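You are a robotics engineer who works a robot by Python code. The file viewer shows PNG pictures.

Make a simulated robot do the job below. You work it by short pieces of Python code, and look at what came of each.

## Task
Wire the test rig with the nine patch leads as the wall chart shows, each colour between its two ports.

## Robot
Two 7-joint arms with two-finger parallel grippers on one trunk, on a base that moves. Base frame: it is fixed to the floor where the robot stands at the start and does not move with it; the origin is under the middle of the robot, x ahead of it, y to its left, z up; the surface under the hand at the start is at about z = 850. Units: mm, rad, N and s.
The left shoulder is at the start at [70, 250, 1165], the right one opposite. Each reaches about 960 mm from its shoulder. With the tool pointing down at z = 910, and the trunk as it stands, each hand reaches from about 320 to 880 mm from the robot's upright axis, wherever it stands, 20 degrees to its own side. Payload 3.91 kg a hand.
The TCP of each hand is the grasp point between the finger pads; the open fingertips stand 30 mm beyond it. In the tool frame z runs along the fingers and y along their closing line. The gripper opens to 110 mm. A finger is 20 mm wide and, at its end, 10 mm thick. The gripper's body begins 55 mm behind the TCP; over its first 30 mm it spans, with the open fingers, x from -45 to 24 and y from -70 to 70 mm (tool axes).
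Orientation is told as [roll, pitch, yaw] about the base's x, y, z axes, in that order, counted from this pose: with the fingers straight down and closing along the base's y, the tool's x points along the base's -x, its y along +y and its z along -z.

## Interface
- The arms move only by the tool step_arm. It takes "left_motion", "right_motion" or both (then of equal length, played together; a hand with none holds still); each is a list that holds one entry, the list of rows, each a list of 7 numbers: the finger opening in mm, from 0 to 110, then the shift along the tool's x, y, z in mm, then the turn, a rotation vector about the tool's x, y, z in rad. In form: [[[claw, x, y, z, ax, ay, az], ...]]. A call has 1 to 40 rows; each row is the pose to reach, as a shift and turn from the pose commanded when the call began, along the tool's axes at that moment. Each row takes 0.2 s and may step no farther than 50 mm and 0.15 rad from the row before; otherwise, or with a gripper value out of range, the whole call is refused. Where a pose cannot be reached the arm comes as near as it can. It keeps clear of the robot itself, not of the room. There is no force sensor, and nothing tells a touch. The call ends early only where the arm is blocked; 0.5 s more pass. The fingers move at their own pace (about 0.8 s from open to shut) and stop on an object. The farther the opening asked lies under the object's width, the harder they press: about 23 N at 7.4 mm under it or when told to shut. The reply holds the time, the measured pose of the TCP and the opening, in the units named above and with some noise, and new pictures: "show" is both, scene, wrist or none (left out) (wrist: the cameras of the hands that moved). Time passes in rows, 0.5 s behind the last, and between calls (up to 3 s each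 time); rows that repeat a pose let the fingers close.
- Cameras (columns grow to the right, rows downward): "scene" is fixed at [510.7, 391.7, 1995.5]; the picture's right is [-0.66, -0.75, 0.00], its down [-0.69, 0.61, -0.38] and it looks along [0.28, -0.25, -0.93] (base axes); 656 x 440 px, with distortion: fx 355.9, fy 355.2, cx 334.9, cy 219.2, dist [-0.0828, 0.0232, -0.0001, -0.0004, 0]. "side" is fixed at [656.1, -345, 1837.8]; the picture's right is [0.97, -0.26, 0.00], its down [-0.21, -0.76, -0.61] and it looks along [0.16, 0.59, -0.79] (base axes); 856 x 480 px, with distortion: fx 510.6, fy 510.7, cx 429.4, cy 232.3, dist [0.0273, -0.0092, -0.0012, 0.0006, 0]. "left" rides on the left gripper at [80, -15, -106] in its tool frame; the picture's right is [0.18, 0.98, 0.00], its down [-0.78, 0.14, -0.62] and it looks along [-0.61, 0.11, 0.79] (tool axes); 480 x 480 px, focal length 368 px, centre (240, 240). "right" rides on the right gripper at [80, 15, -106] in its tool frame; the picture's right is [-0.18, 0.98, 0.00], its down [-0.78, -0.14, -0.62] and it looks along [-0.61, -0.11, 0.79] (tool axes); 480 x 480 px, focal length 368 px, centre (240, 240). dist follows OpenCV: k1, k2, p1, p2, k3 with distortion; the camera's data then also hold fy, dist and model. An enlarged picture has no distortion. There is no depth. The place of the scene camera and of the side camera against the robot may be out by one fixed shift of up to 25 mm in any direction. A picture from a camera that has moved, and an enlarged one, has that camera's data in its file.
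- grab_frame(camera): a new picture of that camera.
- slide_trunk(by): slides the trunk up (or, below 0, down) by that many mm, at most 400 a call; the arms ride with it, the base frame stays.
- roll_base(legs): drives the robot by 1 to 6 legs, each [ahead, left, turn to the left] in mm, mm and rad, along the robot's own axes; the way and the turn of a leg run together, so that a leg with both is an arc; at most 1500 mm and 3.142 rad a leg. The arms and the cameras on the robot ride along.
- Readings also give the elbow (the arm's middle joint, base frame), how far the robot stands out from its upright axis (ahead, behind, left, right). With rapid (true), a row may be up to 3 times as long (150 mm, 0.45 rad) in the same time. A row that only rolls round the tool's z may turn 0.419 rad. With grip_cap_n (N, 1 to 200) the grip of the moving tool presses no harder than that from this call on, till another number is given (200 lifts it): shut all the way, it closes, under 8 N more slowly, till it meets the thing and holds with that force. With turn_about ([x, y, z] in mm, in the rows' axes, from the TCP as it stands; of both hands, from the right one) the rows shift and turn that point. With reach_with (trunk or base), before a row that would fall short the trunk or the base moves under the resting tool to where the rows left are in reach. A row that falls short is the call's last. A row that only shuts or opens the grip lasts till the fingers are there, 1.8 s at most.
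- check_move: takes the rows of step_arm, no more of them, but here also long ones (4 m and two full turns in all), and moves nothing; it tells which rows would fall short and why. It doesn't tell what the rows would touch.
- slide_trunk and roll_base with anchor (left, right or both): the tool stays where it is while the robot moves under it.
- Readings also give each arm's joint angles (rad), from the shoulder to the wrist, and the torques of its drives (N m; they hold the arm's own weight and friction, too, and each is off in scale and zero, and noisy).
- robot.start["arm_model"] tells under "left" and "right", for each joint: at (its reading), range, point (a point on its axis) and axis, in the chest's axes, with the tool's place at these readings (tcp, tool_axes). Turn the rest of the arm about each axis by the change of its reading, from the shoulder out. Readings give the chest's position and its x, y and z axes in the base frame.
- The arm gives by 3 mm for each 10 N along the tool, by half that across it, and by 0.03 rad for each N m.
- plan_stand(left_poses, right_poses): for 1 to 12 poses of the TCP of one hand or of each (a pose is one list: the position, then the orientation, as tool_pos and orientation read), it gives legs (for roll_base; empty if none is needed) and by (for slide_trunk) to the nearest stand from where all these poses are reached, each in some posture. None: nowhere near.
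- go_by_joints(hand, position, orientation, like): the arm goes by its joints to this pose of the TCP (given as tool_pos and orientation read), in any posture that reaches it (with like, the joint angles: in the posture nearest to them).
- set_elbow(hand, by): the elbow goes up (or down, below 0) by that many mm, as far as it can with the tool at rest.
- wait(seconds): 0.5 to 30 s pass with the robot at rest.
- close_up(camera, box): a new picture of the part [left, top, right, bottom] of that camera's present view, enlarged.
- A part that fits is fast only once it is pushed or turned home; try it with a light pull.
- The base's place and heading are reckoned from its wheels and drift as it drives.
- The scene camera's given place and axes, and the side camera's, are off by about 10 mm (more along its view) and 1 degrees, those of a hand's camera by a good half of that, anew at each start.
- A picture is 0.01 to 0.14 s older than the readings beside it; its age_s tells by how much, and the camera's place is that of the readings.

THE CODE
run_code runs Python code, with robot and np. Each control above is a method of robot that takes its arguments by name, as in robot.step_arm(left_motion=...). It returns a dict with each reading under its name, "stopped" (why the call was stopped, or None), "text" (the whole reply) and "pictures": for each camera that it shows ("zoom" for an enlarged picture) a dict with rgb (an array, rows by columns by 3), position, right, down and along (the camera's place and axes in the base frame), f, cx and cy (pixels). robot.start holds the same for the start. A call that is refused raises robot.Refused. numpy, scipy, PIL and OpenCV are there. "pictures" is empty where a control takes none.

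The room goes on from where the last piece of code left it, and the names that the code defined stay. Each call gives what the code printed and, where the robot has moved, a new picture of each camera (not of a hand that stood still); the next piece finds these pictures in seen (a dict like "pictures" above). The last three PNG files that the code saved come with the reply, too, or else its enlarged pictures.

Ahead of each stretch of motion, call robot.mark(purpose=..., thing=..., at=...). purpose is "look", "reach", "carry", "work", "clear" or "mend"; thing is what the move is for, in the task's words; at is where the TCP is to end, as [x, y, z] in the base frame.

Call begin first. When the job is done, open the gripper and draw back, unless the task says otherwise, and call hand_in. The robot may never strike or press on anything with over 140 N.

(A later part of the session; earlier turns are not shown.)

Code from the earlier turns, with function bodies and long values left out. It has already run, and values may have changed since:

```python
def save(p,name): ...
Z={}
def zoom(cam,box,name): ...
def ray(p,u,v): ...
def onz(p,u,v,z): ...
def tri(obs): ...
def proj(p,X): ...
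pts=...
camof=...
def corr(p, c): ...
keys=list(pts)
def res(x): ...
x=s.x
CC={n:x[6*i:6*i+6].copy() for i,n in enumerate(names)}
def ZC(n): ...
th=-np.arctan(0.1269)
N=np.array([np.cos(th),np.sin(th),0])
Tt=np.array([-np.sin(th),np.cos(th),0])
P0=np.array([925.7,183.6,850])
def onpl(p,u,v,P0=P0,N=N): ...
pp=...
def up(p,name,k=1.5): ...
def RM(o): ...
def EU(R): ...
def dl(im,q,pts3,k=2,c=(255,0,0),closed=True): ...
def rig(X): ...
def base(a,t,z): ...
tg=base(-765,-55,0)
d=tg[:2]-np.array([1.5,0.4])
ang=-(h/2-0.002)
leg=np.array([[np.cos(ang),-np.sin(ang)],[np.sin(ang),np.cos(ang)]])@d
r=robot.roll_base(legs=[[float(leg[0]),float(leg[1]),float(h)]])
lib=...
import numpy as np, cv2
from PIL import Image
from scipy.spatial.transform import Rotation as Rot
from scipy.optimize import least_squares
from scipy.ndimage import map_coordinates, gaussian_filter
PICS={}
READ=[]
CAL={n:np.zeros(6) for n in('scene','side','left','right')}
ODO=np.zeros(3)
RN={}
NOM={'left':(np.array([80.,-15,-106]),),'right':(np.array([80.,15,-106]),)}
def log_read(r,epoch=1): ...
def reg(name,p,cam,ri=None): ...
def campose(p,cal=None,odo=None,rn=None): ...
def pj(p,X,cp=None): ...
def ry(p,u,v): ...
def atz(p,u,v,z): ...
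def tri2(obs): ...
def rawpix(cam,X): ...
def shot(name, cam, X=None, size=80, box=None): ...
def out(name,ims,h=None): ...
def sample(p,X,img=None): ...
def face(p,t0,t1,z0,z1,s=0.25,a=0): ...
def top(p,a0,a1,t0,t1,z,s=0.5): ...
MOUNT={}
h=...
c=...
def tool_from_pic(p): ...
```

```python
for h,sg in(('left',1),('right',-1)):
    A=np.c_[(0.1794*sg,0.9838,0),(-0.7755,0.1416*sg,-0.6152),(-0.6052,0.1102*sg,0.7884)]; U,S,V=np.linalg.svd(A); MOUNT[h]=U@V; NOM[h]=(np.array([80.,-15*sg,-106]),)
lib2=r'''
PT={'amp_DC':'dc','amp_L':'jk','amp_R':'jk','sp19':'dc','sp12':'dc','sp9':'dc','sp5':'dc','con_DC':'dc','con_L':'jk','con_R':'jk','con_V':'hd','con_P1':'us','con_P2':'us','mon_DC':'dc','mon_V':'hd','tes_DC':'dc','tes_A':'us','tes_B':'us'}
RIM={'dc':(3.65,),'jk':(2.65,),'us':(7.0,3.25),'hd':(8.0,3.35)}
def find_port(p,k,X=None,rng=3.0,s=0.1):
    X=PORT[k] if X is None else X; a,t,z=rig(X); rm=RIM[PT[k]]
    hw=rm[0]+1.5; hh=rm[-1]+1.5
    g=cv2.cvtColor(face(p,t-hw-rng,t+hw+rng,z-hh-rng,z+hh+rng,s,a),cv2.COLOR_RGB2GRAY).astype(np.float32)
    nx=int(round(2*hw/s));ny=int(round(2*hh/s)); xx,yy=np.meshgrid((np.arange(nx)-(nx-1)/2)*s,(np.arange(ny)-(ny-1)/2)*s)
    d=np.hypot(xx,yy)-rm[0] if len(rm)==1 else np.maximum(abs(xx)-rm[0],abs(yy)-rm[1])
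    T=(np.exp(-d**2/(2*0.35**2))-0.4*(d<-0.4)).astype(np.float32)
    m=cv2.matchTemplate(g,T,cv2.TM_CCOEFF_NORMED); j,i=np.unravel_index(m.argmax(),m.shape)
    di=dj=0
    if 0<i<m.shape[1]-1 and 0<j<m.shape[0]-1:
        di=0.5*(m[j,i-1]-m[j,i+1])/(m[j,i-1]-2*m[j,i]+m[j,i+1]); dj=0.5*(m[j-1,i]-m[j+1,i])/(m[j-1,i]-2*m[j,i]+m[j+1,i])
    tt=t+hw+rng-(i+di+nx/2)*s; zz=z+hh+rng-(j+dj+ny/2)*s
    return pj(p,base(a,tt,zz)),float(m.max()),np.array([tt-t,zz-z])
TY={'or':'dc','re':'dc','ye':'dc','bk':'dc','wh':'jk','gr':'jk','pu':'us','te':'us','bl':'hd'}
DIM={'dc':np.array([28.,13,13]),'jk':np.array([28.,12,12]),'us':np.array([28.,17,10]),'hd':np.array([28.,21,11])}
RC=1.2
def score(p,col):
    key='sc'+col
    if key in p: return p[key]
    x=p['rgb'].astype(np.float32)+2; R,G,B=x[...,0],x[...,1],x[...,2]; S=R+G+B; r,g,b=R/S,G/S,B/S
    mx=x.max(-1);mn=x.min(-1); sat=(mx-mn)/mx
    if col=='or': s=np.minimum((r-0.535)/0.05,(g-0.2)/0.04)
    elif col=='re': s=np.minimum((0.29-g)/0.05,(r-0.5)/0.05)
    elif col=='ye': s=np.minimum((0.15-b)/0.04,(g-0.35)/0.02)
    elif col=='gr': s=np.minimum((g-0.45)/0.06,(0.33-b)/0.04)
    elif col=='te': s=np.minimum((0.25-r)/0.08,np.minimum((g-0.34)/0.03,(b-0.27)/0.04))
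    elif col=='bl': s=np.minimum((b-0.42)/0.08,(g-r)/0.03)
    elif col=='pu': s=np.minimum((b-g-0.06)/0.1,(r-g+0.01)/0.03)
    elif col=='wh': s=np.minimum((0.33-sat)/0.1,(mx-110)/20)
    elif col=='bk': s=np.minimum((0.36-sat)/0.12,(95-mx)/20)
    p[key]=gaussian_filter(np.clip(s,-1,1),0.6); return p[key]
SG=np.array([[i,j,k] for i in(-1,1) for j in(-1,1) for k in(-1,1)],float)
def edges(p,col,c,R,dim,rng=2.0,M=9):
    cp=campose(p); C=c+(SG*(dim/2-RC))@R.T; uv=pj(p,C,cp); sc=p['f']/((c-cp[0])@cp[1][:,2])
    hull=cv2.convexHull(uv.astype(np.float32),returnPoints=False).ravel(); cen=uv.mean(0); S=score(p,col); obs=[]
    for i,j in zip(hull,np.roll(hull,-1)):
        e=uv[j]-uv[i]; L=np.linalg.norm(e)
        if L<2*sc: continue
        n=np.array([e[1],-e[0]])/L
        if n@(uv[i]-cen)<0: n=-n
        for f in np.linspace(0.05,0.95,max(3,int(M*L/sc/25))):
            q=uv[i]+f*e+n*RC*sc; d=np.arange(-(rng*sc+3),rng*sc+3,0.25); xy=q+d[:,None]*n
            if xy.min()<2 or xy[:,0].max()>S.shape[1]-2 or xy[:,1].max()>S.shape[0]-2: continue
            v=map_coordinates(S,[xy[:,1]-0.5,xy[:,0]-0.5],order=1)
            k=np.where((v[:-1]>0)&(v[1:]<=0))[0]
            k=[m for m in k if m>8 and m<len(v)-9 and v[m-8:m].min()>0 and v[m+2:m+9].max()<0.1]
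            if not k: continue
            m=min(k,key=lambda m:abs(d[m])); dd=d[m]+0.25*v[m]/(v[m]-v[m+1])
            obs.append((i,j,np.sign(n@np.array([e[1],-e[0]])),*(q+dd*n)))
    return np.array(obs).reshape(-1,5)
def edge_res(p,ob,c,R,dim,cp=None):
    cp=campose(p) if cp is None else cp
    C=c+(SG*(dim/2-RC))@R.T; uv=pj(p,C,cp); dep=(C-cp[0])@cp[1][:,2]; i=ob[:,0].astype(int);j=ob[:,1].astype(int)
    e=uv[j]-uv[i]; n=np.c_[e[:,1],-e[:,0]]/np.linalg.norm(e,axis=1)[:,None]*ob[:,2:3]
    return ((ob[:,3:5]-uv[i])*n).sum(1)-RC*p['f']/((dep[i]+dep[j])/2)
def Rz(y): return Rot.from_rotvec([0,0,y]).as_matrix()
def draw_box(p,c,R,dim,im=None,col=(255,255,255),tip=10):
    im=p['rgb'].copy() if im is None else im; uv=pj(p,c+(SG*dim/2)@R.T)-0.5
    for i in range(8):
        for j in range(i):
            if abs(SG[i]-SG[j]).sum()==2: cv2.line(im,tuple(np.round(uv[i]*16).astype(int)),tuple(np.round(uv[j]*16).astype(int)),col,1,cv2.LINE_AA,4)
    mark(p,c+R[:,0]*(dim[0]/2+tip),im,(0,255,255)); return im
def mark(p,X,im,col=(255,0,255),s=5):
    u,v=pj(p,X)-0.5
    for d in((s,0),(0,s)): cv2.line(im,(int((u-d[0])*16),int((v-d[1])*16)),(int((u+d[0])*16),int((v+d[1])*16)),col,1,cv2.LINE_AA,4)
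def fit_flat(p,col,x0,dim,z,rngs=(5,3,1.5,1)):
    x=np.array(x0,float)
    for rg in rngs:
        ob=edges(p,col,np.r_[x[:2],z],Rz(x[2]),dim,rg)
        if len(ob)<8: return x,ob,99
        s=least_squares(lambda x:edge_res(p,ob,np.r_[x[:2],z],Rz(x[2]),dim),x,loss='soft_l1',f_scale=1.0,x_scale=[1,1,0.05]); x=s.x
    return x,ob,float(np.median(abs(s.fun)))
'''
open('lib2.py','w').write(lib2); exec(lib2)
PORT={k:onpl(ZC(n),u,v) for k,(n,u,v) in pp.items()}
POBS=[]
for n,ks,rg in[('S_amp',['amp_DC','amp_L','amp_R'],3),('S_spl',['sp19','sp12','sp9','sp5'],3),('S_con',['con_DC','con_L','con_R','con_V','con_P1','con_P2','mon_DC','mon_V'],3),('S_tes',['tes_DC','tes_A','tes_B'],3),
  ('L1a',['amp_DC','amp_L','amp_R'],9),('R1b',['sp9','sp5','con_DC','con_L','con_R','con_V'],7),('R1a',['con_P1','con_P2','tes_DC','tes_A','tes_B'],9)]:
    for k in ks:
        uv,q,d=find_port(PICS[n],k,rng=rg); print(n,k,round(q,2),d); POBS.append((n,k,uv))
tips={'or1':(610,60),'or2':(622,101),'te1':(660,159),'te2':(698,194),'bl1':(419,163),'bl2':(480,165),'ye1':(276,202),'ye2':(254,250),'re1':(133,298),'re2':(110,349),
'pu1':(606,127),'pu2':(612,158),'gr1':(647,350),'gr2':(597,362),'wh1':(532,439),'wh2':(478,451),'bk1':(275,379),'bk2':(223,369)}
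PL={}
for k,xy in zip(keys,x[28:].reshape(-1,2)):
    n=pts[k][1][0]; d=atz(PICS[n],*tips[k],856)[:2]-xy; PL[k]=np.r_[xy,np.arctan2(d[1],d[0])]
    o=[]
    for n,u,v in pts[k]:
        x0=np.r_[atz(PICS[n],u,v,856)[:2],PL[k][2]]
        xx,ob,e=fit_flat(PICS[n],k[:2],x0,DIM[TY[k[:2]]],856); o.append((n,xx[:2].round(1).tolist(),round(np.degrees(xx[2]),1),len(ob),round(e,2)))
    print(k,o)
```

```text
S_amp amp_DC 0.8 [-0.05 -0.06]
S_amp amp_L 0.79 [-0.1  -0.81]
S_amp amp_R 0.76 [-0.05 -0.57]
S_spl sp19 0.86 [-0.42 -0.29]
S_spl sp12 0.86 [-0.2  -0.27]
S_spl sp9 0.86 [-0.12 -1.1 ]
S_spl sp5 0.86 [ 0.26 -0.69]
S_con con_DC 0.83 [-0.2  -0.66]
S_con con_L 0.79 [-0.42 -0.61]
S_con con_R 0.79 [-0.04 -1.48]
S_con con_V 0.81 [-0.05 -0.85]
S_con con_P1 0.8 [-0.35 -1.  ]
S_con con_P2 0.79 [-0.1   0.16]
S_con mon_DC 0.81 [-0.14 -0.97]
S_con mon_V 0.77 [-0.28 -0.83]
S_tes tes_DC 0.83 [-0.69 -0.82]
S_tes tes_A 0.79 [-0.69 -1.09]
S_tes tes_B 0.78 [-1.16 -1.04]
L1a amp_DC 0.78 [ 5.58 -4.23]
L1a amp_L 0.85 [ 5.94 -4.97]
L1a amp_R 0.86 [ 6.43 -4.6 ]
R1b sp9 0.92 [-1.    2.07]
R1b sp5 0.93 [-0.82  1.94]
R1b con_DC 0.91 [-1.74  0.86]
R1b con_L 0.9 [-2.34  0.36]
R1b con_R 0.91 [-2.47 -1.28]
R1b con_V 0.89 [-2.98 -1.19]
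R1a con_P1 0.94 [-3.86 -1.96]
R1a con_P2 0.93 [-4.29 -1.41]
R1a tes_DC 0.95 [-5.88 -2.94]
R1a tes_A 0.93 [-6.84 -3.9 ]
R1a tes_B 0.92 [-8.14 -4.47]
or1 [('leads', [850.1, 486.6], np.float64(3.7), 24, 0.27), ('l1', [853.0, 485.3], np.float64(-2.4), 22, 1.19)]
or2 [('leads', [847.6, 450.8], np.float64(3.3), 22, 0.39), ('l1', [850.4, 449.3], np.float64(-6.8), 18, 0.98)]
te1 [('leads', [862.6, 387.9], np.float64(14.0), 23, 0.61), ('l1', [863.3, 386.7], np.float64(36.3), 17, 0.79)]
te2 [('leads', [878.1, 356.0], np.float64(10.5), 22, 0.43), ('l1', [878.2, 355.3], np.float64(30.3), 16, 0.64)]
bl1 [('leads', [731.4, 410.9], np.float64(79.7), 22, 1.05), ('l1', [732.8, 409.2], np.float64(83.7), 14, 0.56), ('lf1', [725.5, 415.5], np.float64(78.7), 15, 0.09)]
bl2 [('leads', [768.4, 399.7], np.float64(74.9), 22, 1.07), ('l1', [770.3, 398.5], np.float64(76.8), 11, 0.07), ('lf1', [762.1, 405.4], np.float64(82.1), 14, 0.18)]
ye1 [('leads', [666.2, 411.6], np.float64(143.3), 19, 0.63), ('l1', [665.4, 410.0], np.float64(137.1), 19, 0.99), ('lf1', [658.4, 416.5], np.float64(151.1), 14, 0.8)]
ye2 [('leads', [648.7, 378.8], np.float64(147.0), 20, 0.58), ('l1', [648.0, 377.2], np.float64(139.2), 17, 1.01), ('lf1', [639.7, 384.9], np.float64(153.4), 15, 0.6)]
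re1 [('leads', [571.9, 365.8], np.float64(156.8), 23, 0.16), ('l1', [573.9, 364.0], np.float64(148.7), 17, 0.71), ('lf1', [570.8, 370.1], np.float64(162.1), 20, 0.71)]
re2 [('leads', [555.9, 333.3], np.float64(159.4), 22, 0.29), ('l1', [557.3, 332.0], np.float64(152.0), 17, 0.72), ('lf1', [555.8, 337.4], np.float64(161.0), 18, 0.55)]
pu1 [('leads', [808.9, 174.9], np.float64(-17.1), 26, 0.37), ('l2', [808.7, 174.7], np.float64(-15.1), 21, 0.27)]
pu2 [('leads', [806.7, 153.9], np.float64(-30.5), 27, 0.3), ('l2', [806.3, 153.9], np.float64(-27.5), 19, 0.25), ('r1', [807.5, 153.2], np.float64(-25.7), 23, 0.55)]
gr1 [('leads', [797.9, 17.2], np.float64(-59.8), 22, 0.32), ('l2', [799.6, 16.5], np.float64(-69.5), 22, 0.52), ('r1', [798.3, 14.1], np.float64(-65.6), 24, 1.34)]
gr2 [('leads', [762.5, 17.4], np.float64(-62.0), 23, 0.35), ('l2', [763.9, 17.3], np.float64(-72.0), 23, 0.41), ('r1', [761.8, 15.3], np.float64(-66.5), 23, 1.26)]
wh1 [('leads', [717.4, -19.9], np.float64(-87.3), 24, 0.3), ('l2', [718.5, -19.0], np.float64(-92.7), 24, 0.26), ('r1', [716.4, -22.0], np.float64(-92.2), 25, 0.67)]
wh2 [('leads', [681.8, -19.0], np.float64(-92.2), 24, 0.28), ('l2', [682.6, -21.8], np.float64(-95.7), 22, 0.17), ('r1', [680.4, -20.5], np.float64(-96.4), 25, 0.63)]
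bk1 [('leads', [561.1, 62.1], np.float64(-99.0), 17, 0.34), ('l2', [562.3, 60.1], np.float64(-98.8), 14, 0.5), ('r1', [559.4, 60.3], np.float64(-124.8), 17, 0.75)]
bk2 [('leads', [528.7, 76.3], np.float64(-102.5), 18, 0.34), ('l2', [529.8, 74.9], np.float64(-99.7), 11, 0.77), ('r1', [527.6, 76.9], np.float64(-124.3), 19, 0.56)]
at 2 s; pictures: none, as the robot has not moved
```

```python
lib3=r'''
from scipy.sparse import lil_matrix
DEV={'amp':['amp_DC','amp_L','amp_R'],'sp':['sp19','sp12','sp9','sp5'],'con':['con_DC','con_L','con_R','con_V','con_P1','con_P2'],'tes':['tes_DC','tes_A','tes_B']}
def ports_from(G):
    a0,yaw,z0,zm=G['rig']; Nn=np.array([np.cos(yaw),np.sin(yaw),0]); Tn=np.array([-np.sin(yaw),np.cos(yaw),0]); o=P0+a0*N; o[2]=0; P={}
    for (d,ks),t0 in zip(DEV.items(),G['t0'][:4]):
        for i,k in enumerate(ks): P[k]=o+Tn*(t0-i*G['t0'][6])+[0,0,z0]
    P['mon_DC']=o+Tn*G['t0'][4]+[0,0,zm]; P['mon_V']=o+Tn*G['t0'][5]+[0,0,zm]
    return P
EOBS=[]; XOBS=[]
def BA(verbose=True,sp=0.5,sr=0.0012):
    global ODO,PORT,ZT
    used={n for n,_,_ in POBS}|{n for n,_,_ in EOBS}|{o[0] for o in XOBS}
    rk=sorted({(PICS[n]['cam'],PICS[n]['ri']) for n in used if PICS[n]['cam'] in('left','right')})
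    for k in rk: RN.setdefault(k,np.zeros(6))
    pk=sorted({k for _,k,_ in EOBS})
    blocks=[('cal',n,CAL[n]) for n in CAL]+[('odo',0,ODO)]+[('rn',k,RN[k]) for k in rk]+[('G',k,G[k]) for k in G]+[('dim',k,DIM[k]) for k in DIM]+[('pl',k,PL[k]) for k in pk]
    idx={};n=0
    for a,b,v in blocks: idx[a,b]=slice(n,n+len(v)); n+=len(v)
    x0=np.concatenate([v for _,_,v in blocks]).astype(float)
    def unpack(x):
        D={}
        for (a,b),s in idx.items(): D.setdefault(a,{})[b]=x[s]
        return D
    bypic={}
    for o in POBS: bypic.setdefault(o[0],[]).append(('p',o))
    for o in EOBS: bypic.setdefault(o[0],[]).append(('e',o))
    for o in XOBS: bypic.setdefault(o[0],[]).append(('x',o))
    def parts(x):
        D=unpack(x); out=[]
        for c in CAL:
            s=(15,0.012) if c in('scene','side') else (4,0.007)
            out.append(('prior',D['cal'][c]/np.repeat(s,3),[('cal',c)]))
        out.append(('prior',D['odo'][0]/[6,6,0.01],[('odo',0)]))
        for k in rk: out.append(('prior',D['rn'][k]/np.repeat((sp,sr),3),[('rn',k)]))
        out.append(('prior',(D['G']['zt']-850)/5,[('G','zt')]))
        P=ports_from(D['G'])
        for nme,L in bypic.items():
            p=PICS[nme]; cp=campose(p,D['cal'],D['odo'][0],D.get('rn',{})); dep=[('cal',p['cam'])]
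            if p['cam'] in('left','right'): dep+=[('odo',0),('rn',(p['cam'],p['ri']))]
            for ty,o in L:
                if ty=='p':
                    sg=0.3+0.25*p['f']/1000
                    out.append((nme+':'+o[1],(pj(p,P[o[1]],cp)-o[2])/sg,dep+[('G','rig'),('G','t0')]))
                elif ty=='e':
                    k=o[1]; t=TY[k[:2]]; pl=D['pl'][k]; dim=D['dim'][t]; sg=1.0+0.8*p['f']/1000
                    out.append((nme+':'+k,edge_res(p,o[2],np.r_[pl[:2],D['G']['zt'][0]+dim[2]/2],Rz(pl[2]),dim,cp)/sg,dep+[('G','zt'),('dim',t),('pl',k)]))
                else:
                    out.append((nme+':x',o[1](p,cp,D),dep+o[2]))
        return out
    pr=parts(x0); m=sum(len(r) for _,r,_ in pr); S=lil_matrix((m,n),dtype=int); i=0; rob=np.zeros(m,bool)
    for nm,r,dep in pr:
        for d in dep: S[i:i+len(r),idx[d]]=1
        rob[i:i+len(r)]=nm!='prior'; i+=len(r)
    def F(x):
        r=np.concatenate([r for _,r,_ in parts(x)])
        return np.where(rob,np.sign(r)*np.sqrt(2*np.log1p(r*r/2)+1e-18),r)
    from scipy.optimize._numdiff import approx_derivative,group_columns
    S=S.tocsr(); gr=group_columns(S); x=x0.copy(); lam=1e-6; f=F(x)
    for it in range(25):
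        J=approx_derivative(F,x,method='2-point',abs_step=1e-5,f0=f,sparsity=(S,gr)).toarray(); H=J.T@J; g=J.T@f
        while True:
            dx=-np.linalg.solve(H+lam*np.diag(np.diag(H))+1e-9*np.eye(n),g); f2=F(x+dx)
            if f2@f2<f@f or lam>1e3: break
            lam*=10
        gain=f@f-f2@f2
        if gain>0: x=x+dx; f=f2; lam=max(lam/10,1e-9)
        if gain<0.05: break
    D=unpack(x); sd=unpack(np.sqrt(np.diag(np.linalg.inv(H+1e-9*np.eye(n)))))
    for c in CAL: CAL[c]=D['cal'][c]
    ODO=D['odo'][0]
    for k in rk: RN[k]=D['rn'][k]
    for k in G: G[k]=D['G'][k]
    for k in DIM: DIM[k]=D['dim'][k]
    for k in pk: PL[k]=D['pl'][k]
    PORT=ports_from(G); ZT=G['zt'][0]
    if verbose:
        print('rms',np.sqrt(np.mean(f**2)).round(3),'it',it)
        for c in CAL: print(c,CAL[c][:3],np.degrees(CAL[c][3:]),'+-',sd['cal'][c][:3],np.degrees(sd['cal'][c][3:]))
        print('odo',ODO[:2],np.degrees(ODO[2]).round(2),'rig',G['rig'],np.degrees(G['rig'][1]).round(2),'+-',sd['G']['rig'],'t0',G['t0'],'zt',G['zt'],sd['G']['zt'])
        print({k:v.round(1).tolist() for k,v in DIM.items()})
        if verbose>1: print({k:np.r_[RN[k][:3],RN[k][3:]*1000].round(1).tolist() for k in rk})
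        print('worst',sorted([(round(float(np.sqrt(np.mean(r**2))),1),nm) for nm,r,_ in parts(x) if nm!='prior' and len(r)])[::-1][:6])
def pose_of(k): 
    d=DIM[TY[k[:2]]]; return np.r_[PL[k][:2],ZT+d[2]/2],Rz(PL[k][2]),d
def redo_edges(pairs,rng):
    for n,k in pairs:
        EOBS[:]=[o for o in EOBS if (o[0],o[1])!=(n,k)]
        ob=edges(PICS[n],k[:2],*pose_of(k),rng)
        if len(ob)>=6: EOBS.append((n,k,ob))
'''
open('lib3.py','w').write(lib3); exec(lib3)
G={'rig':np.array([0,th,883,959.]),'t0':np.array([288.8,155.4,-10.6,-248.8,-63.4,-133.6,35]),'zt':np.array([850.])};ZT=850
pairs=[(n,k) for k in keys for n,_,_ in pts[k]]+[('p1',k) for k in('or1','or2','te1','te2','bl1','bl2')]+[('p2','pu1'),('p2','pu2')]+[('p3',k) for k in('ye1','ye2','bl1','bl2')]+[('s1','te1'),('s1','te2'),('s2','gr1'),('s2','gr2'),('l3','pu1'),('l3','pu2'),('l3','bk1'),('l3','bk2'),('l3','bl1'),('l3','bl2'),('g4','bk1'),('g4','bk2')]
pairs+=[('R1c',k) for k in('wh1','wh2','gr1','gr2')]+[('R1d','pu1'),('R1d','pu2'),('L1a','or1'),('L1a','or2'),('L1b','ye1'),('L1b','ye2')]
import time;t0=time.time()
# coarse start: centres as clicked
def cobs(k,u,v): return lambda p,cp,D:(pj(p,np.r_[D['pl'][k][:2],D['G']['zt'][0]+6],cp)-[u,v])/1.5
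XOBS[:]=[(n,cobs(k,u,v),[('pl',k),('G','zt')]) for k in keys for n,u,v in pts[k]]
XOBS+=[('L1a',cobs('or1',336,103),[('pl','or1'),('G','zt')]),('L1a',cobs('or2',217,93),[('pl','or2'),('G','zt')])]
redo_edges([(pts[k][0][0],k) for k in keys],3)
BA(); XOBS[:]=[]
for rg in(3.5,2.5,1.5,1):
    redo_edges(pairs,rg); BA(verbose=2*(rg==1))
print(time.time()-t0)
for k in keys: print(k,rig(pose_of(k)[0]),np.degrees(PL[k][2]-th).round(1))
ims=[]
for n in('p3','R1c','L1a'):
    im=PICS[n]['rgb'].copy()
    for a,k,ob in EOBS:
        if a==n: draw_box(PICS[n],*pose_of(k),im)
    ims.append(im)
out('o1',ims)
```

```text
rms 0.353 it 9
scene [ 0.26  3.25 -7.28] [0.22 0.14 0.08] +- [8.57 6.32 7.27] [0.29 0.43 0.25]
side [  2.05  -3.85 -13.45] [ 0.12 -0.53 -0.14] +- [6.46 6.98 7.22] [0.28 0.27 0.26]
left [ 3.87 -0.58 -6.22] [-0.11 -0.39  0.67] +- [3.2  3.4  3.11] [0.28 0.29 0.27]
right [-3.72  0.62  3.6 ] [ 0.09 -0.   -0.39] +- [3.15 3.25 2.91] [0.18 0.31 0.26]
odo [-0.67  0.73] -0.1 rig [ -0.51  -0.12 884.89 959.76] -7.1 +- [4.58 0.   3.77 3.78] t0 [ 288.94  155.44  -10.4  -249.29  -63.59 -134.     35.19] zt [848.22] [3.74]
{'dc': [25.4, 11.1, 14.8], 'jk': [23.3, 10.6, 13.8], 'us': [25.4, 15.2, 10.9], 'hd': [26.4, 19.2, 4.2]}
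worst [(0.9, 'leads:x'), (0.9, 'l1:x'), (0.8, 'l1:x'), (0.7, 'lf1:x'), (0.7, 'l2:x'), (0.6, 'lf1:x')]
rms 0.342 it 2
scene [  2.84   4.43 -11.16] [0.15 0.36 0.06] +- [5.91 4.92 6.34] [0.21 0.28 0.24]
side [  4.76  -0.74 -13.14] [-0.01 -0.27 -0.03] +- [4.94 5.84 5.49] [0.12 0.16 0.24]
left [ 4.36 -0.62 -6.48] [-0.14 -0.13  0.84] +- [3.03 3.33 2.72] [0.23 0.19 0.24]
right [-3.86  0.3   3.44] [ 0.08  0.36 -0.47] +- [2.96 3.15 2.63] [0.13 0.19 0.24]
odo [-0.1  -0.11] -0.01 rig [ -4.13  -0.12 884.68 959.78] -7.06 +- [4.19 0.   3.5  3.36] t0 [ 287.59  154.85  -10.33 -248.25  -63.01 -133.11   35.05] zt [847.93] [3.61]
{'dc': [25.1, 11.5, 10.4], 'jk': [25.0, 11.5, 10.0], 'us': [25.5, 15.4, 10.5], 'hd': [25.5, 17.9, 10.7]}
{('left', 0): [0.0, 0.2, -0.3, 0.6, 0.8, 0.4], ('left', 1): [-0.1, -0.2, 0.4, -0.6, -0.8, -0.7], ('right', 0): [-0.0, -0.2, -0.1, -0.3, 0.3, -0.2], ('right', 1): [0.1, 0.1, 0.0, 0.3, -0.1, 0.4]}
worst [(0.8, 'r1:bk1'), (0.8, 'l2:bk2'), (0.8, 'g4:bk2'), (0.7, 'r1:bk2'), (0.7, 'l2:bk1'), (0.7, 'g4:bk1')]
15.201194524765015
or1 [-111.9   291.46  853.14] 2.5
or2 [-110.19  255.76  853.14] 3.3
te1 [-89.64 194.53 853.17] 34.5
te2 [-70.49 164.69 853.17] 30.2
bl1 [-223.31  201.77  853.3 ] 84.6
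bl2 [-185.5   195.55  853.3 ] 86.0
ye1 [-291.7   194.    853.14] 148.5
ye2 [-304.98  159.27  853.14] 153.0
re1 [-376.87  136.63  853.14] 162.6
re2 [-389.21  102.3   853.14] 164.7
pu1 [-117.25  -23.36  853.17] -7.5
pu2 [-116.88  -45.28  853.17] -19.0
gr1 [-106.4  -183.98  852.92] -58.2
gr2 [-142.07 -187.77  852.92] -59.4
wh1 [-182.86 -229.73  852.92] -84.4
wh2 [-218.34 -232.92  852.92] -89.0
bk1 [-348.66 -169.36  853.14] -104.9
bk2 [-383.12 -158.13  853.14] -106.6
at 2 s; pictures: o1.png
```

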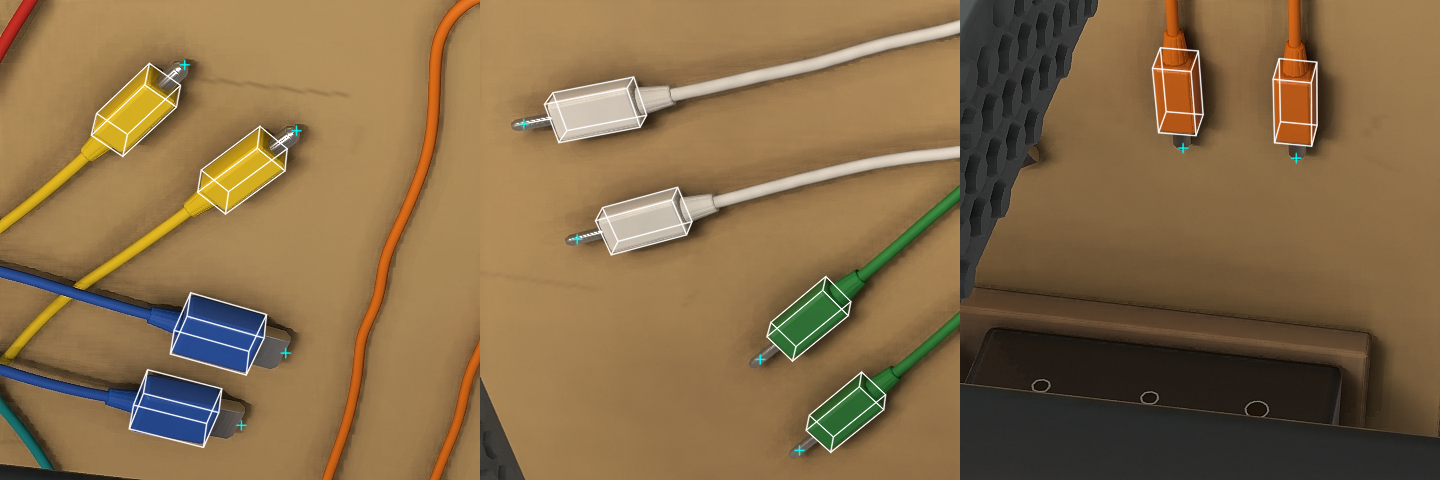

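```python
def tool_of(p):
    o,A=campose(p); c=CAL[p['cam']]; Rt=A@MOUNT[p['cam']].T@Rot.from_rotvec(c[3:]).as_matrix().T
    return o-Rt@(NOM[p['cam']][0]+c[:3]),Rt
def poly(p,P,im,col=(255,0,0),closed=False):
    uv=pj(p,np.array(P))-0.5; cv2.polylines(im,[np.round(uv*16).astype(np.int32)],closed,col,1,cv2.LINE_AA,4)
def draw_fingers(p,w,im=None):
    im=p['rgb'].copy() if im is None else im; pt,Rt=tool_of(p)
    for s in(-1,1):
        poly(p,[pt+Rt@np.array(v) for v in[(-10,s*w/2,-30),(-10,s*w/2,30),(10,s*w/2,30),(10,s*w/2,-30)]],im)
        poly(p,[pt+Rt@np.array(v) for v in[(10,s*w/2,30),(10,s*(w/2+10),30),(10,s*(w/2+10),10)]],im,(255,255,0))
    return im
shot('FL1','left',box=[0,150,150,300]);shot('FL2','left',box=[340,190,480,330]);shot('FR1','right',box=[0,175,140,315]);shot('FR2','right',box=[340,128,480,268])
out('o1',[draw_fingers(PICS[n],109.8) for n in('FL1','FL2')],720);out('o2',[draw_fingers(PICS[n],109.8) for n in('FR1','FR2')],720)
```

```text
at 2 s; pictures: o1.png, o2.png
```

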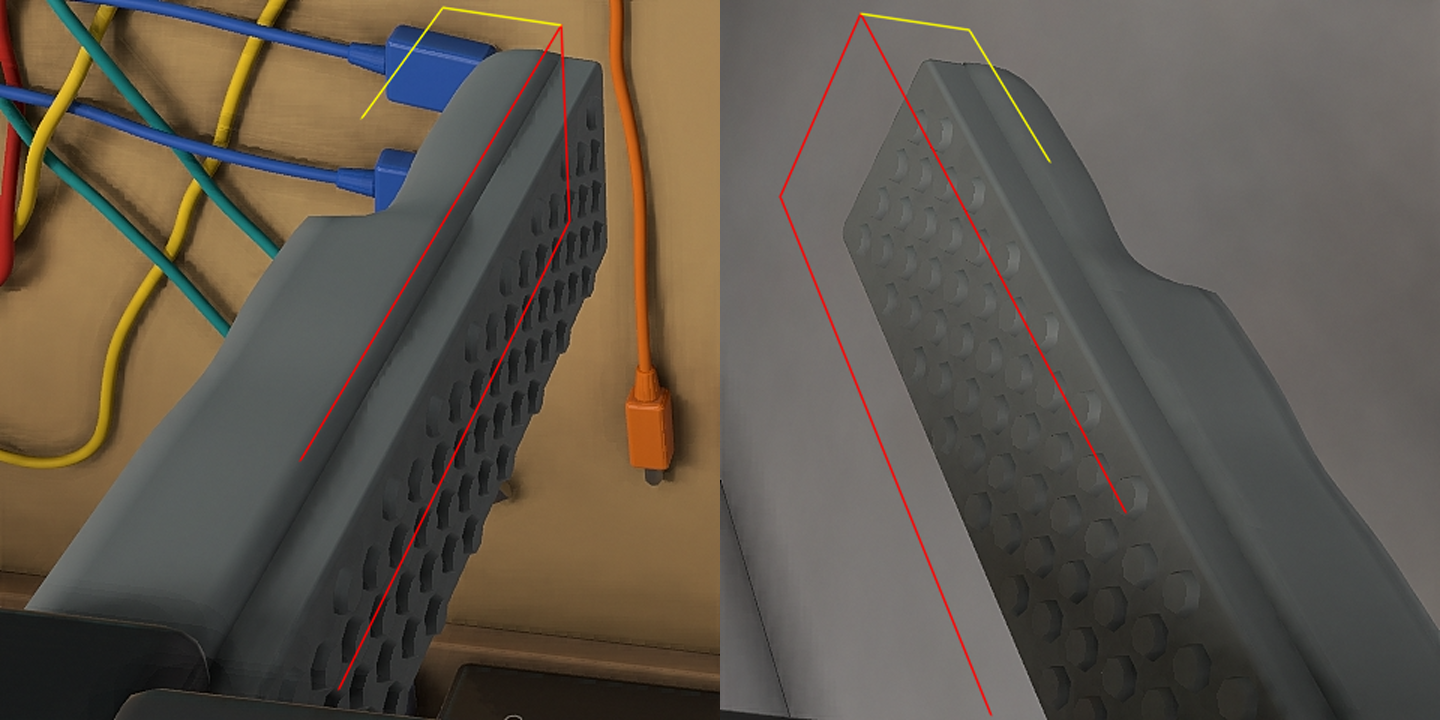

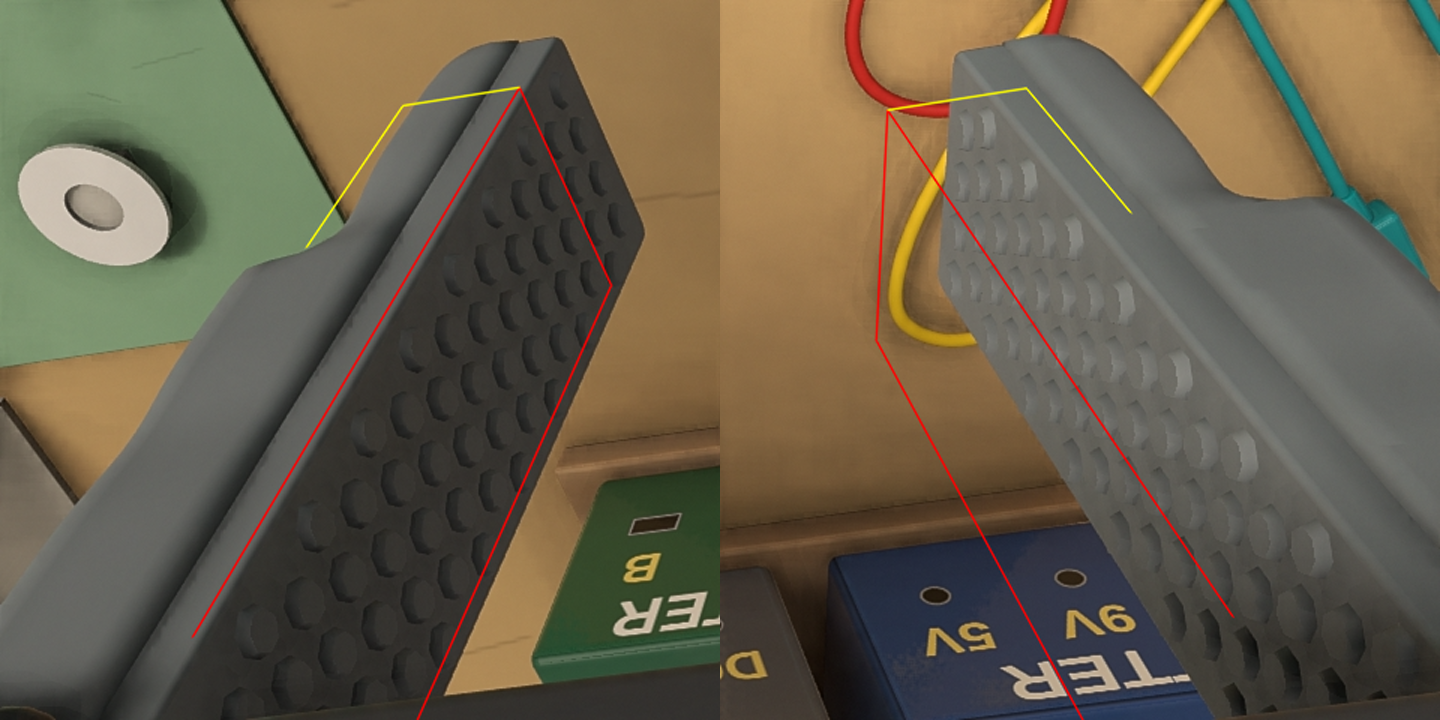

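```python
G['fin']=np.array([10.,30,0])
def fobs(sx,sy,w,u,v,line=False):
    def f(p,cp,D):
        c=D['cal'][p['cam']]; A=Rot.from_rotvec(c[3:]).as_matrix()@MOUNT[p['cam']]; o=NOM[p['cam']][0]+c[:3]; g=D['G']['fin']
        X=np.array([sx*g[0],sy*(w/2+g[2]),g[1]]); a=pj(p,X,(o,A))
        if not line: return (a-[u,v])/1.5
        b=pj(p,X-[0,0,40],(o,A)); e=(b-a)/np.linalg.norm(b-a); d=np.array([u,v])-a
        return np.array([e[0]*d[1]-e[1]*d[0]])/1.5
    return f
for n,sy,a,b,c in[('FL1',-1,(600,61),(607,250),None),('FL2',1,(208,58),(122,230),(325,718)),('FR1',-1,(558,36),(646,233),(445,695)),('FR2',1,(235,53),(219,280),(460,655))]:
    XOBS.append((n,fobs(1,sy,110,a[0]/1.5,a[1]/1.5),[('G','fin')])); XOBS.append((n,fobs(-1,sy,110,b[0]/1.5,b[1]/1.5),[('G','fin')]))
    if c: XOBS.append((n,fobs(-1,sy,110,c[0]/1.5,c[1]/1.5,True),[('G','fin')]))
XOBS.append(('scene0',lambda p,cp,D:(D['G']['fin']-[10,30,0])/[0.5,0.4,0.4],[('G','fin')]))
BA(2);print(G['fin'])
lib4=r'''
from scipy.interpolate import CubicSpline, PchipInterpolator
TILT=np.radians(25)
def Rtool(yaw,tilt=None): return RM([0,-(TILT if tilt is None else tilt),yaw])
CMD={}; GW={}
def plan(hand,way,v=38.,w=0.125,blend=True,n=None,slow=1.0):
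    # way: list of (pos, euler[roll,pitch,yaw] or R, opening); a smooth path through them, easing in and out
    p0,R_=CMD[hand]; e0=EU(R_); P=[p0];E=[e0];W=[GW[hand]]
    for p,e,g in way:
        e=np.array(e,float)
        if e.shape==(3,3): e=EU(e); e[2]=E[-1][2]+(e[2]-E[-1][2]+np.pi)%(2*np.pi)-np.pi
        elif len(P)==1: E[0][2]=e[2]+(E[0][2]-e[2]+np.pi)%(2*np.pi)-np.pi
        P.append(np.array(p,float));E.append(e);W.append(W[-1] if g is None else g)
    P=np.array(P);E=np.array(E);W=np.array(W,float)
    d=np.maximum(np.linalg.norm(np.diff(P,axis=0),axis=1)/v,np.linalg.norm(np.diff(E,axis=0),axis=1)/w)
    d=np.maximum(np.sqrt(d*(d+1.0)),0.05); s=np.r_[0,np.cumsum(d)]
    PR=np.c_[(P-P0)@N,(P-P0)@Tt,P[:,2]]
    f=PchipInterpolator(s,np.c_[PR,E,W]) if len(P)>2 else (lambda u:np.c_[PR,E,W][0]+np.outer(u/s[-1],np.diff(np.c_[PR,E,W],axis=0)[0]))
    u=np.linspace(0,s[-1],600); Y=f(u)
    ds=np.maximum(np.linalg.norm(np.diff(Y[:,:3],axis=0),axis=1)/v,np.linalg.norm(np.diff(Y[:,3:6],axis=0),axis=1)/w)+0.25*np.diff(u); L=np.r_[0,np.cumsum(ds)]
    m=n or int(np.ceil((L[-1]/1.2+min(2.0,2*np.sqrt(L[-1])))*slow)); ta=min(0.5,2.0/m); tt=np.arange(1,m+1)/m
    fr=np.where(tt<ta,tt**2/(2*ta),np.where(tt>1-ta,1-ta-(1-tt)**2/(2*ta),tt-ta/2))/(1-ta)
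    Y=f(np.interp(fr*L[-1],L,u))
    return [(base(*y[:3]),RM(y[3:6]),float(np.clip(y[6],0,110))) for y in Y]
def rows_of(hand,path):
    p0,R_=CMD[hand]; rows=[]; prev=np.zeros(3)
    for p,R,g in path:
        rv=Rot.from_matrix(R_.T@R).as_rotvec(); a=np.linalg.norm(rv)
        if a>2 and rv@prev<0: rv=rv*(a-2*np.pi)/a
        prev=rv; rows.append([float(x) for x in(g,*(R_.T@(p-p0)),*rv)])
    return rows
def check(hand,path):
    r=robot.check_move(**{hand+'_motion':[rows_of(hand,path)]}); print(r['text'])
def run(paths,show='none',quiet=False,**kw):
    n=max(len(p) for p in paths.values()); paths={h:p+[p[-1]]*(n-len(p)) for h,p in paths.items()}
    for i in range(0,n,40):
        r=robot.step_arm(**{h+'_motion':[rows_of(h,p[i:i+40])] for h,p in paths.items()},**({} if show=='none' else {'show':show}),**kw)
        log_read(r)
        for h,p in paths.items():
            q=p[i:i+40][-1]; CMD[h]=(q[0],q[1]); GW[h]=q[2]
        if r['stopped']: print('STOPPED',r['stopped'],r['text']); raise RuntimeError('stopped')
    extra=[l for l in r['text'].split('\n') if l.split(':')[0] not in r]
    if extra: print('TEXT',extra)
    if not quiet:
        for h in paths: status(h)
    return r
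def status(h):
    p,R=READ[-1][h]; print(h,'t',READ[-1]['clock'],'at',rig(p),'err',rig(p)-rig(CMD[h][0]),'mrad',(Rot.from_matrix(R@CMD[h][1].T).as_rotvec()*1000).round(0),'w',READ[-1]['w'][h],'q',READ[-1]['q'][h],'elbow',rig(READ[-1]['el'][h]).round(0))
def mk(purpose,thing,at): robot.mark(purpose=purpose,thing=thing,at=[round(float(v),1) for v in at])
'''
open('lib4.py','w').write(lib4); exec(lib4)
for h,n in(('left','L1a'),('right','R1a')):
    CMD[h]=(tool_from_pic(PICS[n])[0],RM([0,0,-0.124])); GW[h]=110.; print(h,CMD[h][0],rig(CMD[h][0]),EU(tool_from_pic(PICS[n])[1])*1000)
for k in ['or1','or2','pu1','pu2']: print(k,rig(pose_of(k)[0]),np.degrees(PL[k][2]-th).round(1))
print({k:rig(v).round(1).tolist() for k,v in PORT.items()})
```

```text
rms 0.367 it 14
scene [  4.65  -1.31 -13.86] [0.19 0.36 0.21] +- [5.32 3.78 3.1 ] [0.19 0.27 0.11]
side [  9.56  -3.81 -15.03] [-0.03 -0.21  0.15] +- [3.11 2.54 2.97] [0.12 0.15 0.11]
left [ 5.54 -5.12 -1.7 ] [ 0.02 -0.52  0.62] +- [0.65 0.56 1.02] [0.15 0.13 0.11]
right [-8.97 -4.52  3.24] [-0.    0.65 -0.65] +- [0.69 0.41 1.22] [0.11 0.15 0.11]
odo [-0.03  0.18] -0.07 rig [ -2.09  -0.12 883.76 958.82] -6.93 +- [1.73 0.   1.75 2.05] t0 [ 283.82  151.3   -13.61 -250.98  -66.2  -136.15   34.98] zt [847.03] [1.7]
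{'dc': [25.1, 11.4, 10.3], 'jk': [25.0, 11.5, 10.0], 'us': [25.5, 15.4, 10.5], 'hd': [25.4, 17.9, 10.8]}
{('left', 0): [0.2, 0.3, -0.3, 0.8, 0.9, 0.6], ('left', 1): [0.0, -0.2, 0.4, -0.6, -0.8, -0.4], ('right', 0): [-0.2, -0.3, 0.0, -0.5, 0.2, 0.1], ('right', 1): [-0.0, 0.2, -0.1, 0.1, 0.0, 0.4]}
worst [(7.7, 'FR1:x'), (3.7, 'FR1:x'), (3.3, 'FR1:x'), (1.4, 'FL2:x'), (1.1, 'FL2:x'), (1.0, 'FR2:x')]
[ 9.53 29.95  0.14]
left [ 594.29  596.43 1168.88] [-380.74  367.83 1168.88] [   0.28    1.51 -125.32]
right [ 645.    113.07 1181.14] [-269.59 -105.31 1181.14] [   1.18    1.73 -122.68]
or1 [-110.61  287.31  852.18] 2.7
or2 [-108.74  251.69  852.18] 3.5
pu1 [-114.83  -26.86  852.28] -7.4
pu2 [-114.39  -48.77  852.28] -18.9
{'amp_DC': [-3.6, 283.8, 883.8], 'amp_L': [-3.4, 248.8, 883.8], 'amp_R': [-3.2, 213.9, 883.8], 'sp19': [-2.9, 151.3, 883.8], 'sp12': [-2.7, 116.3, 883.8], 'sp9': [-2.5, 81.3, 883.8], 'sp5': [-2.3, 46.4, 883.8], 'con_DC': [-2.0, -13.6, 883.8], 'con_L': [-1.8, -48.6, 883.8], 'con_R': [-1.6, -83.6, 883.8], 'con_V': [-1.5, -118.5, 883.8], 'con_P1': [-1.3, -153.5, 883.8], 'con_P2': [-1.1, -188.5, 883.8], 'tes_DC': [-0.8, -251.0, 883.8], 'tes_A': [-0.6, -286.0, 883.8], 'tes_B': [-0.4, -320.9, 883.8], 'mon_DC': [-1.7, -66.2, 958.8], 'mon_V': [-1.4, -136.1, 958.8]}
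at 2 s; pictures: none, as the robot has not moved
```

```python
XOBS[-1]=('scene0',lambda p,cp,D:(D['G']['fin']-[10,30,0])/[0.5,0.4,1.5],[('G','fin')])
G['fin']=np.array([9.7,30,1.])
BA(2);print(G['fin'])
for o in XOBS[:-1]: print(o[0],o[1](PICS[o[0]],None,{'cal':CAL,'G':G}))
def grasp_pose(k,back=2.5,clear=1.0,tilt=None,c=None,yaw=None):
    tilt=TILT if tilt is None else tilt
    c=pose_of(k)[0] if c is None else c; yaw=PL[k][2] if yaw is None else yaw
    R=Rtool(yaw,tilt); ax=Rz(yaw)[:,0]
    # the finger's centre line crosses the plug's axis 'back' behind its centre; the low corner stays 'clear' above the bench
    zg=30-((c[2]-ZT)-clear-10*np.sin(tilt))/np.cos(tilt)
    return c-ax*back-R[:,2]*zg,np.array([0,-tilt,yaw]),zg
gp,ge,zg=grasp_pose('or1');print(rig(gp),ge,zg)
Rg=RM(ge)
path=plan('left',[(gp-Rg[:,2]*110+[0,0,30],ge,40),(gp-Rg[:,2]*45,ge,30)])
for p,R,g in path: print(rig(p).round(0),EU(R),round(g))
check('left',path)
```

```text
rms 0.356 it 11
scene [  3.95  -0.04 -11.73] [0.14 0.34 0.1 ] +- [5.41 3.73 3.28] [0.19 0.27 0.09]
side [  8.4   -4.34 -12.62] [-0.04 -0.19  0.05] +- [3.18 2.55 3.17] [0.12 0.15 0.09]
left [ 6.24 -5.22 -2.15] [ 0.01 -0.64  0.66] +- [1.15 0.63 1.8 ] [0.16 0.13 0.11]
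right [-7.75 -4.78  1.5 ] [-0.01  0.59 -0.56] +- [0.98 0.4  1.78] [0.11 0.15 0.1 ]
odo [-0.35  0.8 ] -0.1 rig [ -2.34  -0.12 885.31 960.34] -7.02 +- [2.02 0.   2.32 2.53] t0 [ 283.42  150.8   -14.28 -251.9   -66.88 -136.91   35.01] zt [848.45] [2.31]
{'dc': [25.1, 11.4, 10.3], 'jk': [25.1, 11.5, 10.1], 'us': [25.5, 15.4, 10.5], 'hd': [25.4, 17.9, 10.9]}
{('left', 0): [0.2, 0.3, -0.3, 0.9, 0.9, 0.6], ('left', 1): [-0.0, -0.2, 0.6, -0.8, -1.0, -0.5], ('right', 0): [-0.2, -0.3, -0.1, -0.6, 0.4, 0.2], ('right', 1): [0.0, 0.2, -0.2, 0.0, 0.1, 0.5]}
worst [(1.2, 'FR2:x'), (1.0, 'FL2:x'), (0.9, 'FL2:x'), (0.8, 'r1:bk1'), (0.8, 'l2:bk2'), (0.8, 'g4:bk2')]
[ 9.66 29.98  0.42]
FL1 [ 0.42 -0.15]
FL1 [-0.47 -0.62]
FL2 [-1.04 -0.  ]
FL2 [-0.21  1.19]
FL2 [1.04]
FR1 [0.93 0.07]
FR1 [0.07 0.16]
FR1 [-0.81]
FR2 [ 0.43 -0.55]
FR2 [0.29 0.58]
FR2 [-1.16]
[-125.65  286.32  880.87] [ 0.   -0.44 -0.08] 30.09338440463041
[-373.  364. 1166.] [ 0.   -0.02 -0.12] 107
[-350.  353. 1158.] [-0.   -0.08 -0.12] 100
[-320.  339. 1144.] [ 0.   -0.15 -0.11] 90
[-291.  326. 1129.] [ 0.   -0.22 -0.1 ] 80
[-264.  313. 1111.] [ 0.   -0.28 -0.1 ] 71
[-238.  303. 1091.] [ 0.   -0.34 -0.09] 63
[-214.  294. 1069.] [ 0.   -0.39 -0.09] 55
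[-193.  287. 1044.] [ 0.   -0.42 -0.08] 47
[-175.  284. 1017.] [ 0.   -0.44 -0.08] 41
[-161.  284.  987.] [ 0.   -0.44 -0.08] 36
[-151.  285.  955.] [ 0.   -0.44 -0.08] 33
[-146.  285.  930.] [ 0.   -0.44 -0.08] 31
[-145.  285.  922.] [ 0.   -0.44 -0.08] 30
every row is in reach
at 2 s; pictures: scene, side
```

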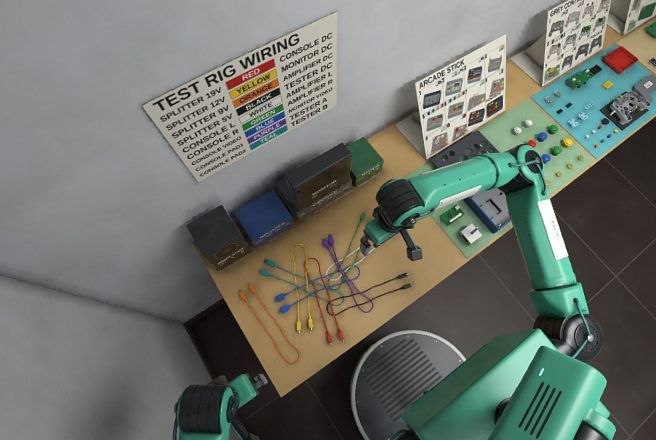

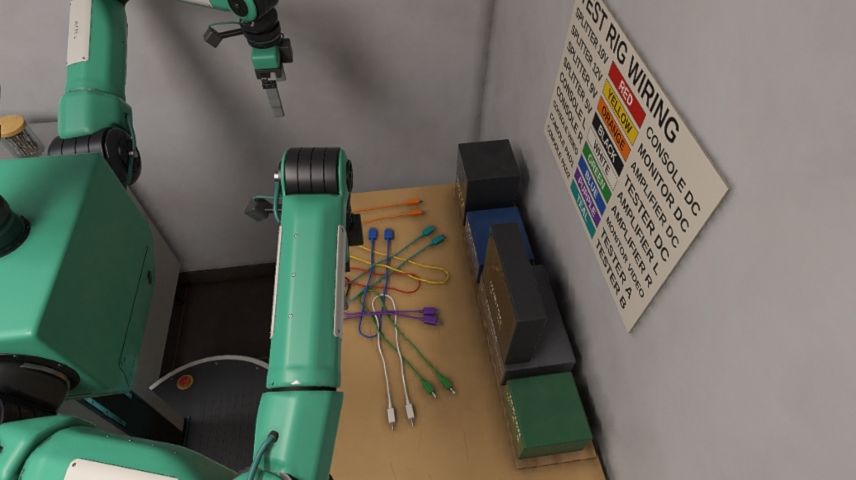

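```python
TILT=np.radians(23)
gp,ge,zg=grasp_pose('or1',back=1.5,clear=0.7);Rg=RM(ge)
path=plan('left',[(gp-Rg[:,2]*110+[0,0,30],ge,36),(gp-Rg[:,2]*35,ge,26)])
mk('reach','orange lead',gp)
r=run({'left':path})
a=shot('L2a','left',pose_of('or1')[0],70); b=shot('L2b','left',PORT['amp_L'],150)
print(rig(tool_from_pic(a)[0]),EU(tool_from_pic(a)[1])*1000,EU(READ[-1]['left'][1])*1000)
im=draw_box(a,*pose_of('or1'));draw_fingers(a,26,im)
im2=b['rgb'].copy()
for k in PORT: mark(b,PORT[k],im2)
c=shot('SD2','side',pose_of('or1')[0]+[0,0,40],170)
out('o1',[im,im2]);out('o2',draw_fingers({**c},0,c['rgb'].copy()) if False else c)
```

```text
left t 6.2 at [-135.16  285.86  912.8 ] err [ 1.93  0.06 -0.1 ] mrad [-2.  4. -3.] w 26.2 q [-0.94  2.43  0.43  1.84  1.46 -0.59  1.12] elbow [-439.  446. 1332.]
[-135.88  285.24  912.14] [  -0.45 -398.51  -82.11] [  -3. -398.  -83.]
at 6 s; pictures: scene, left, side, o1.png, o2.png
```

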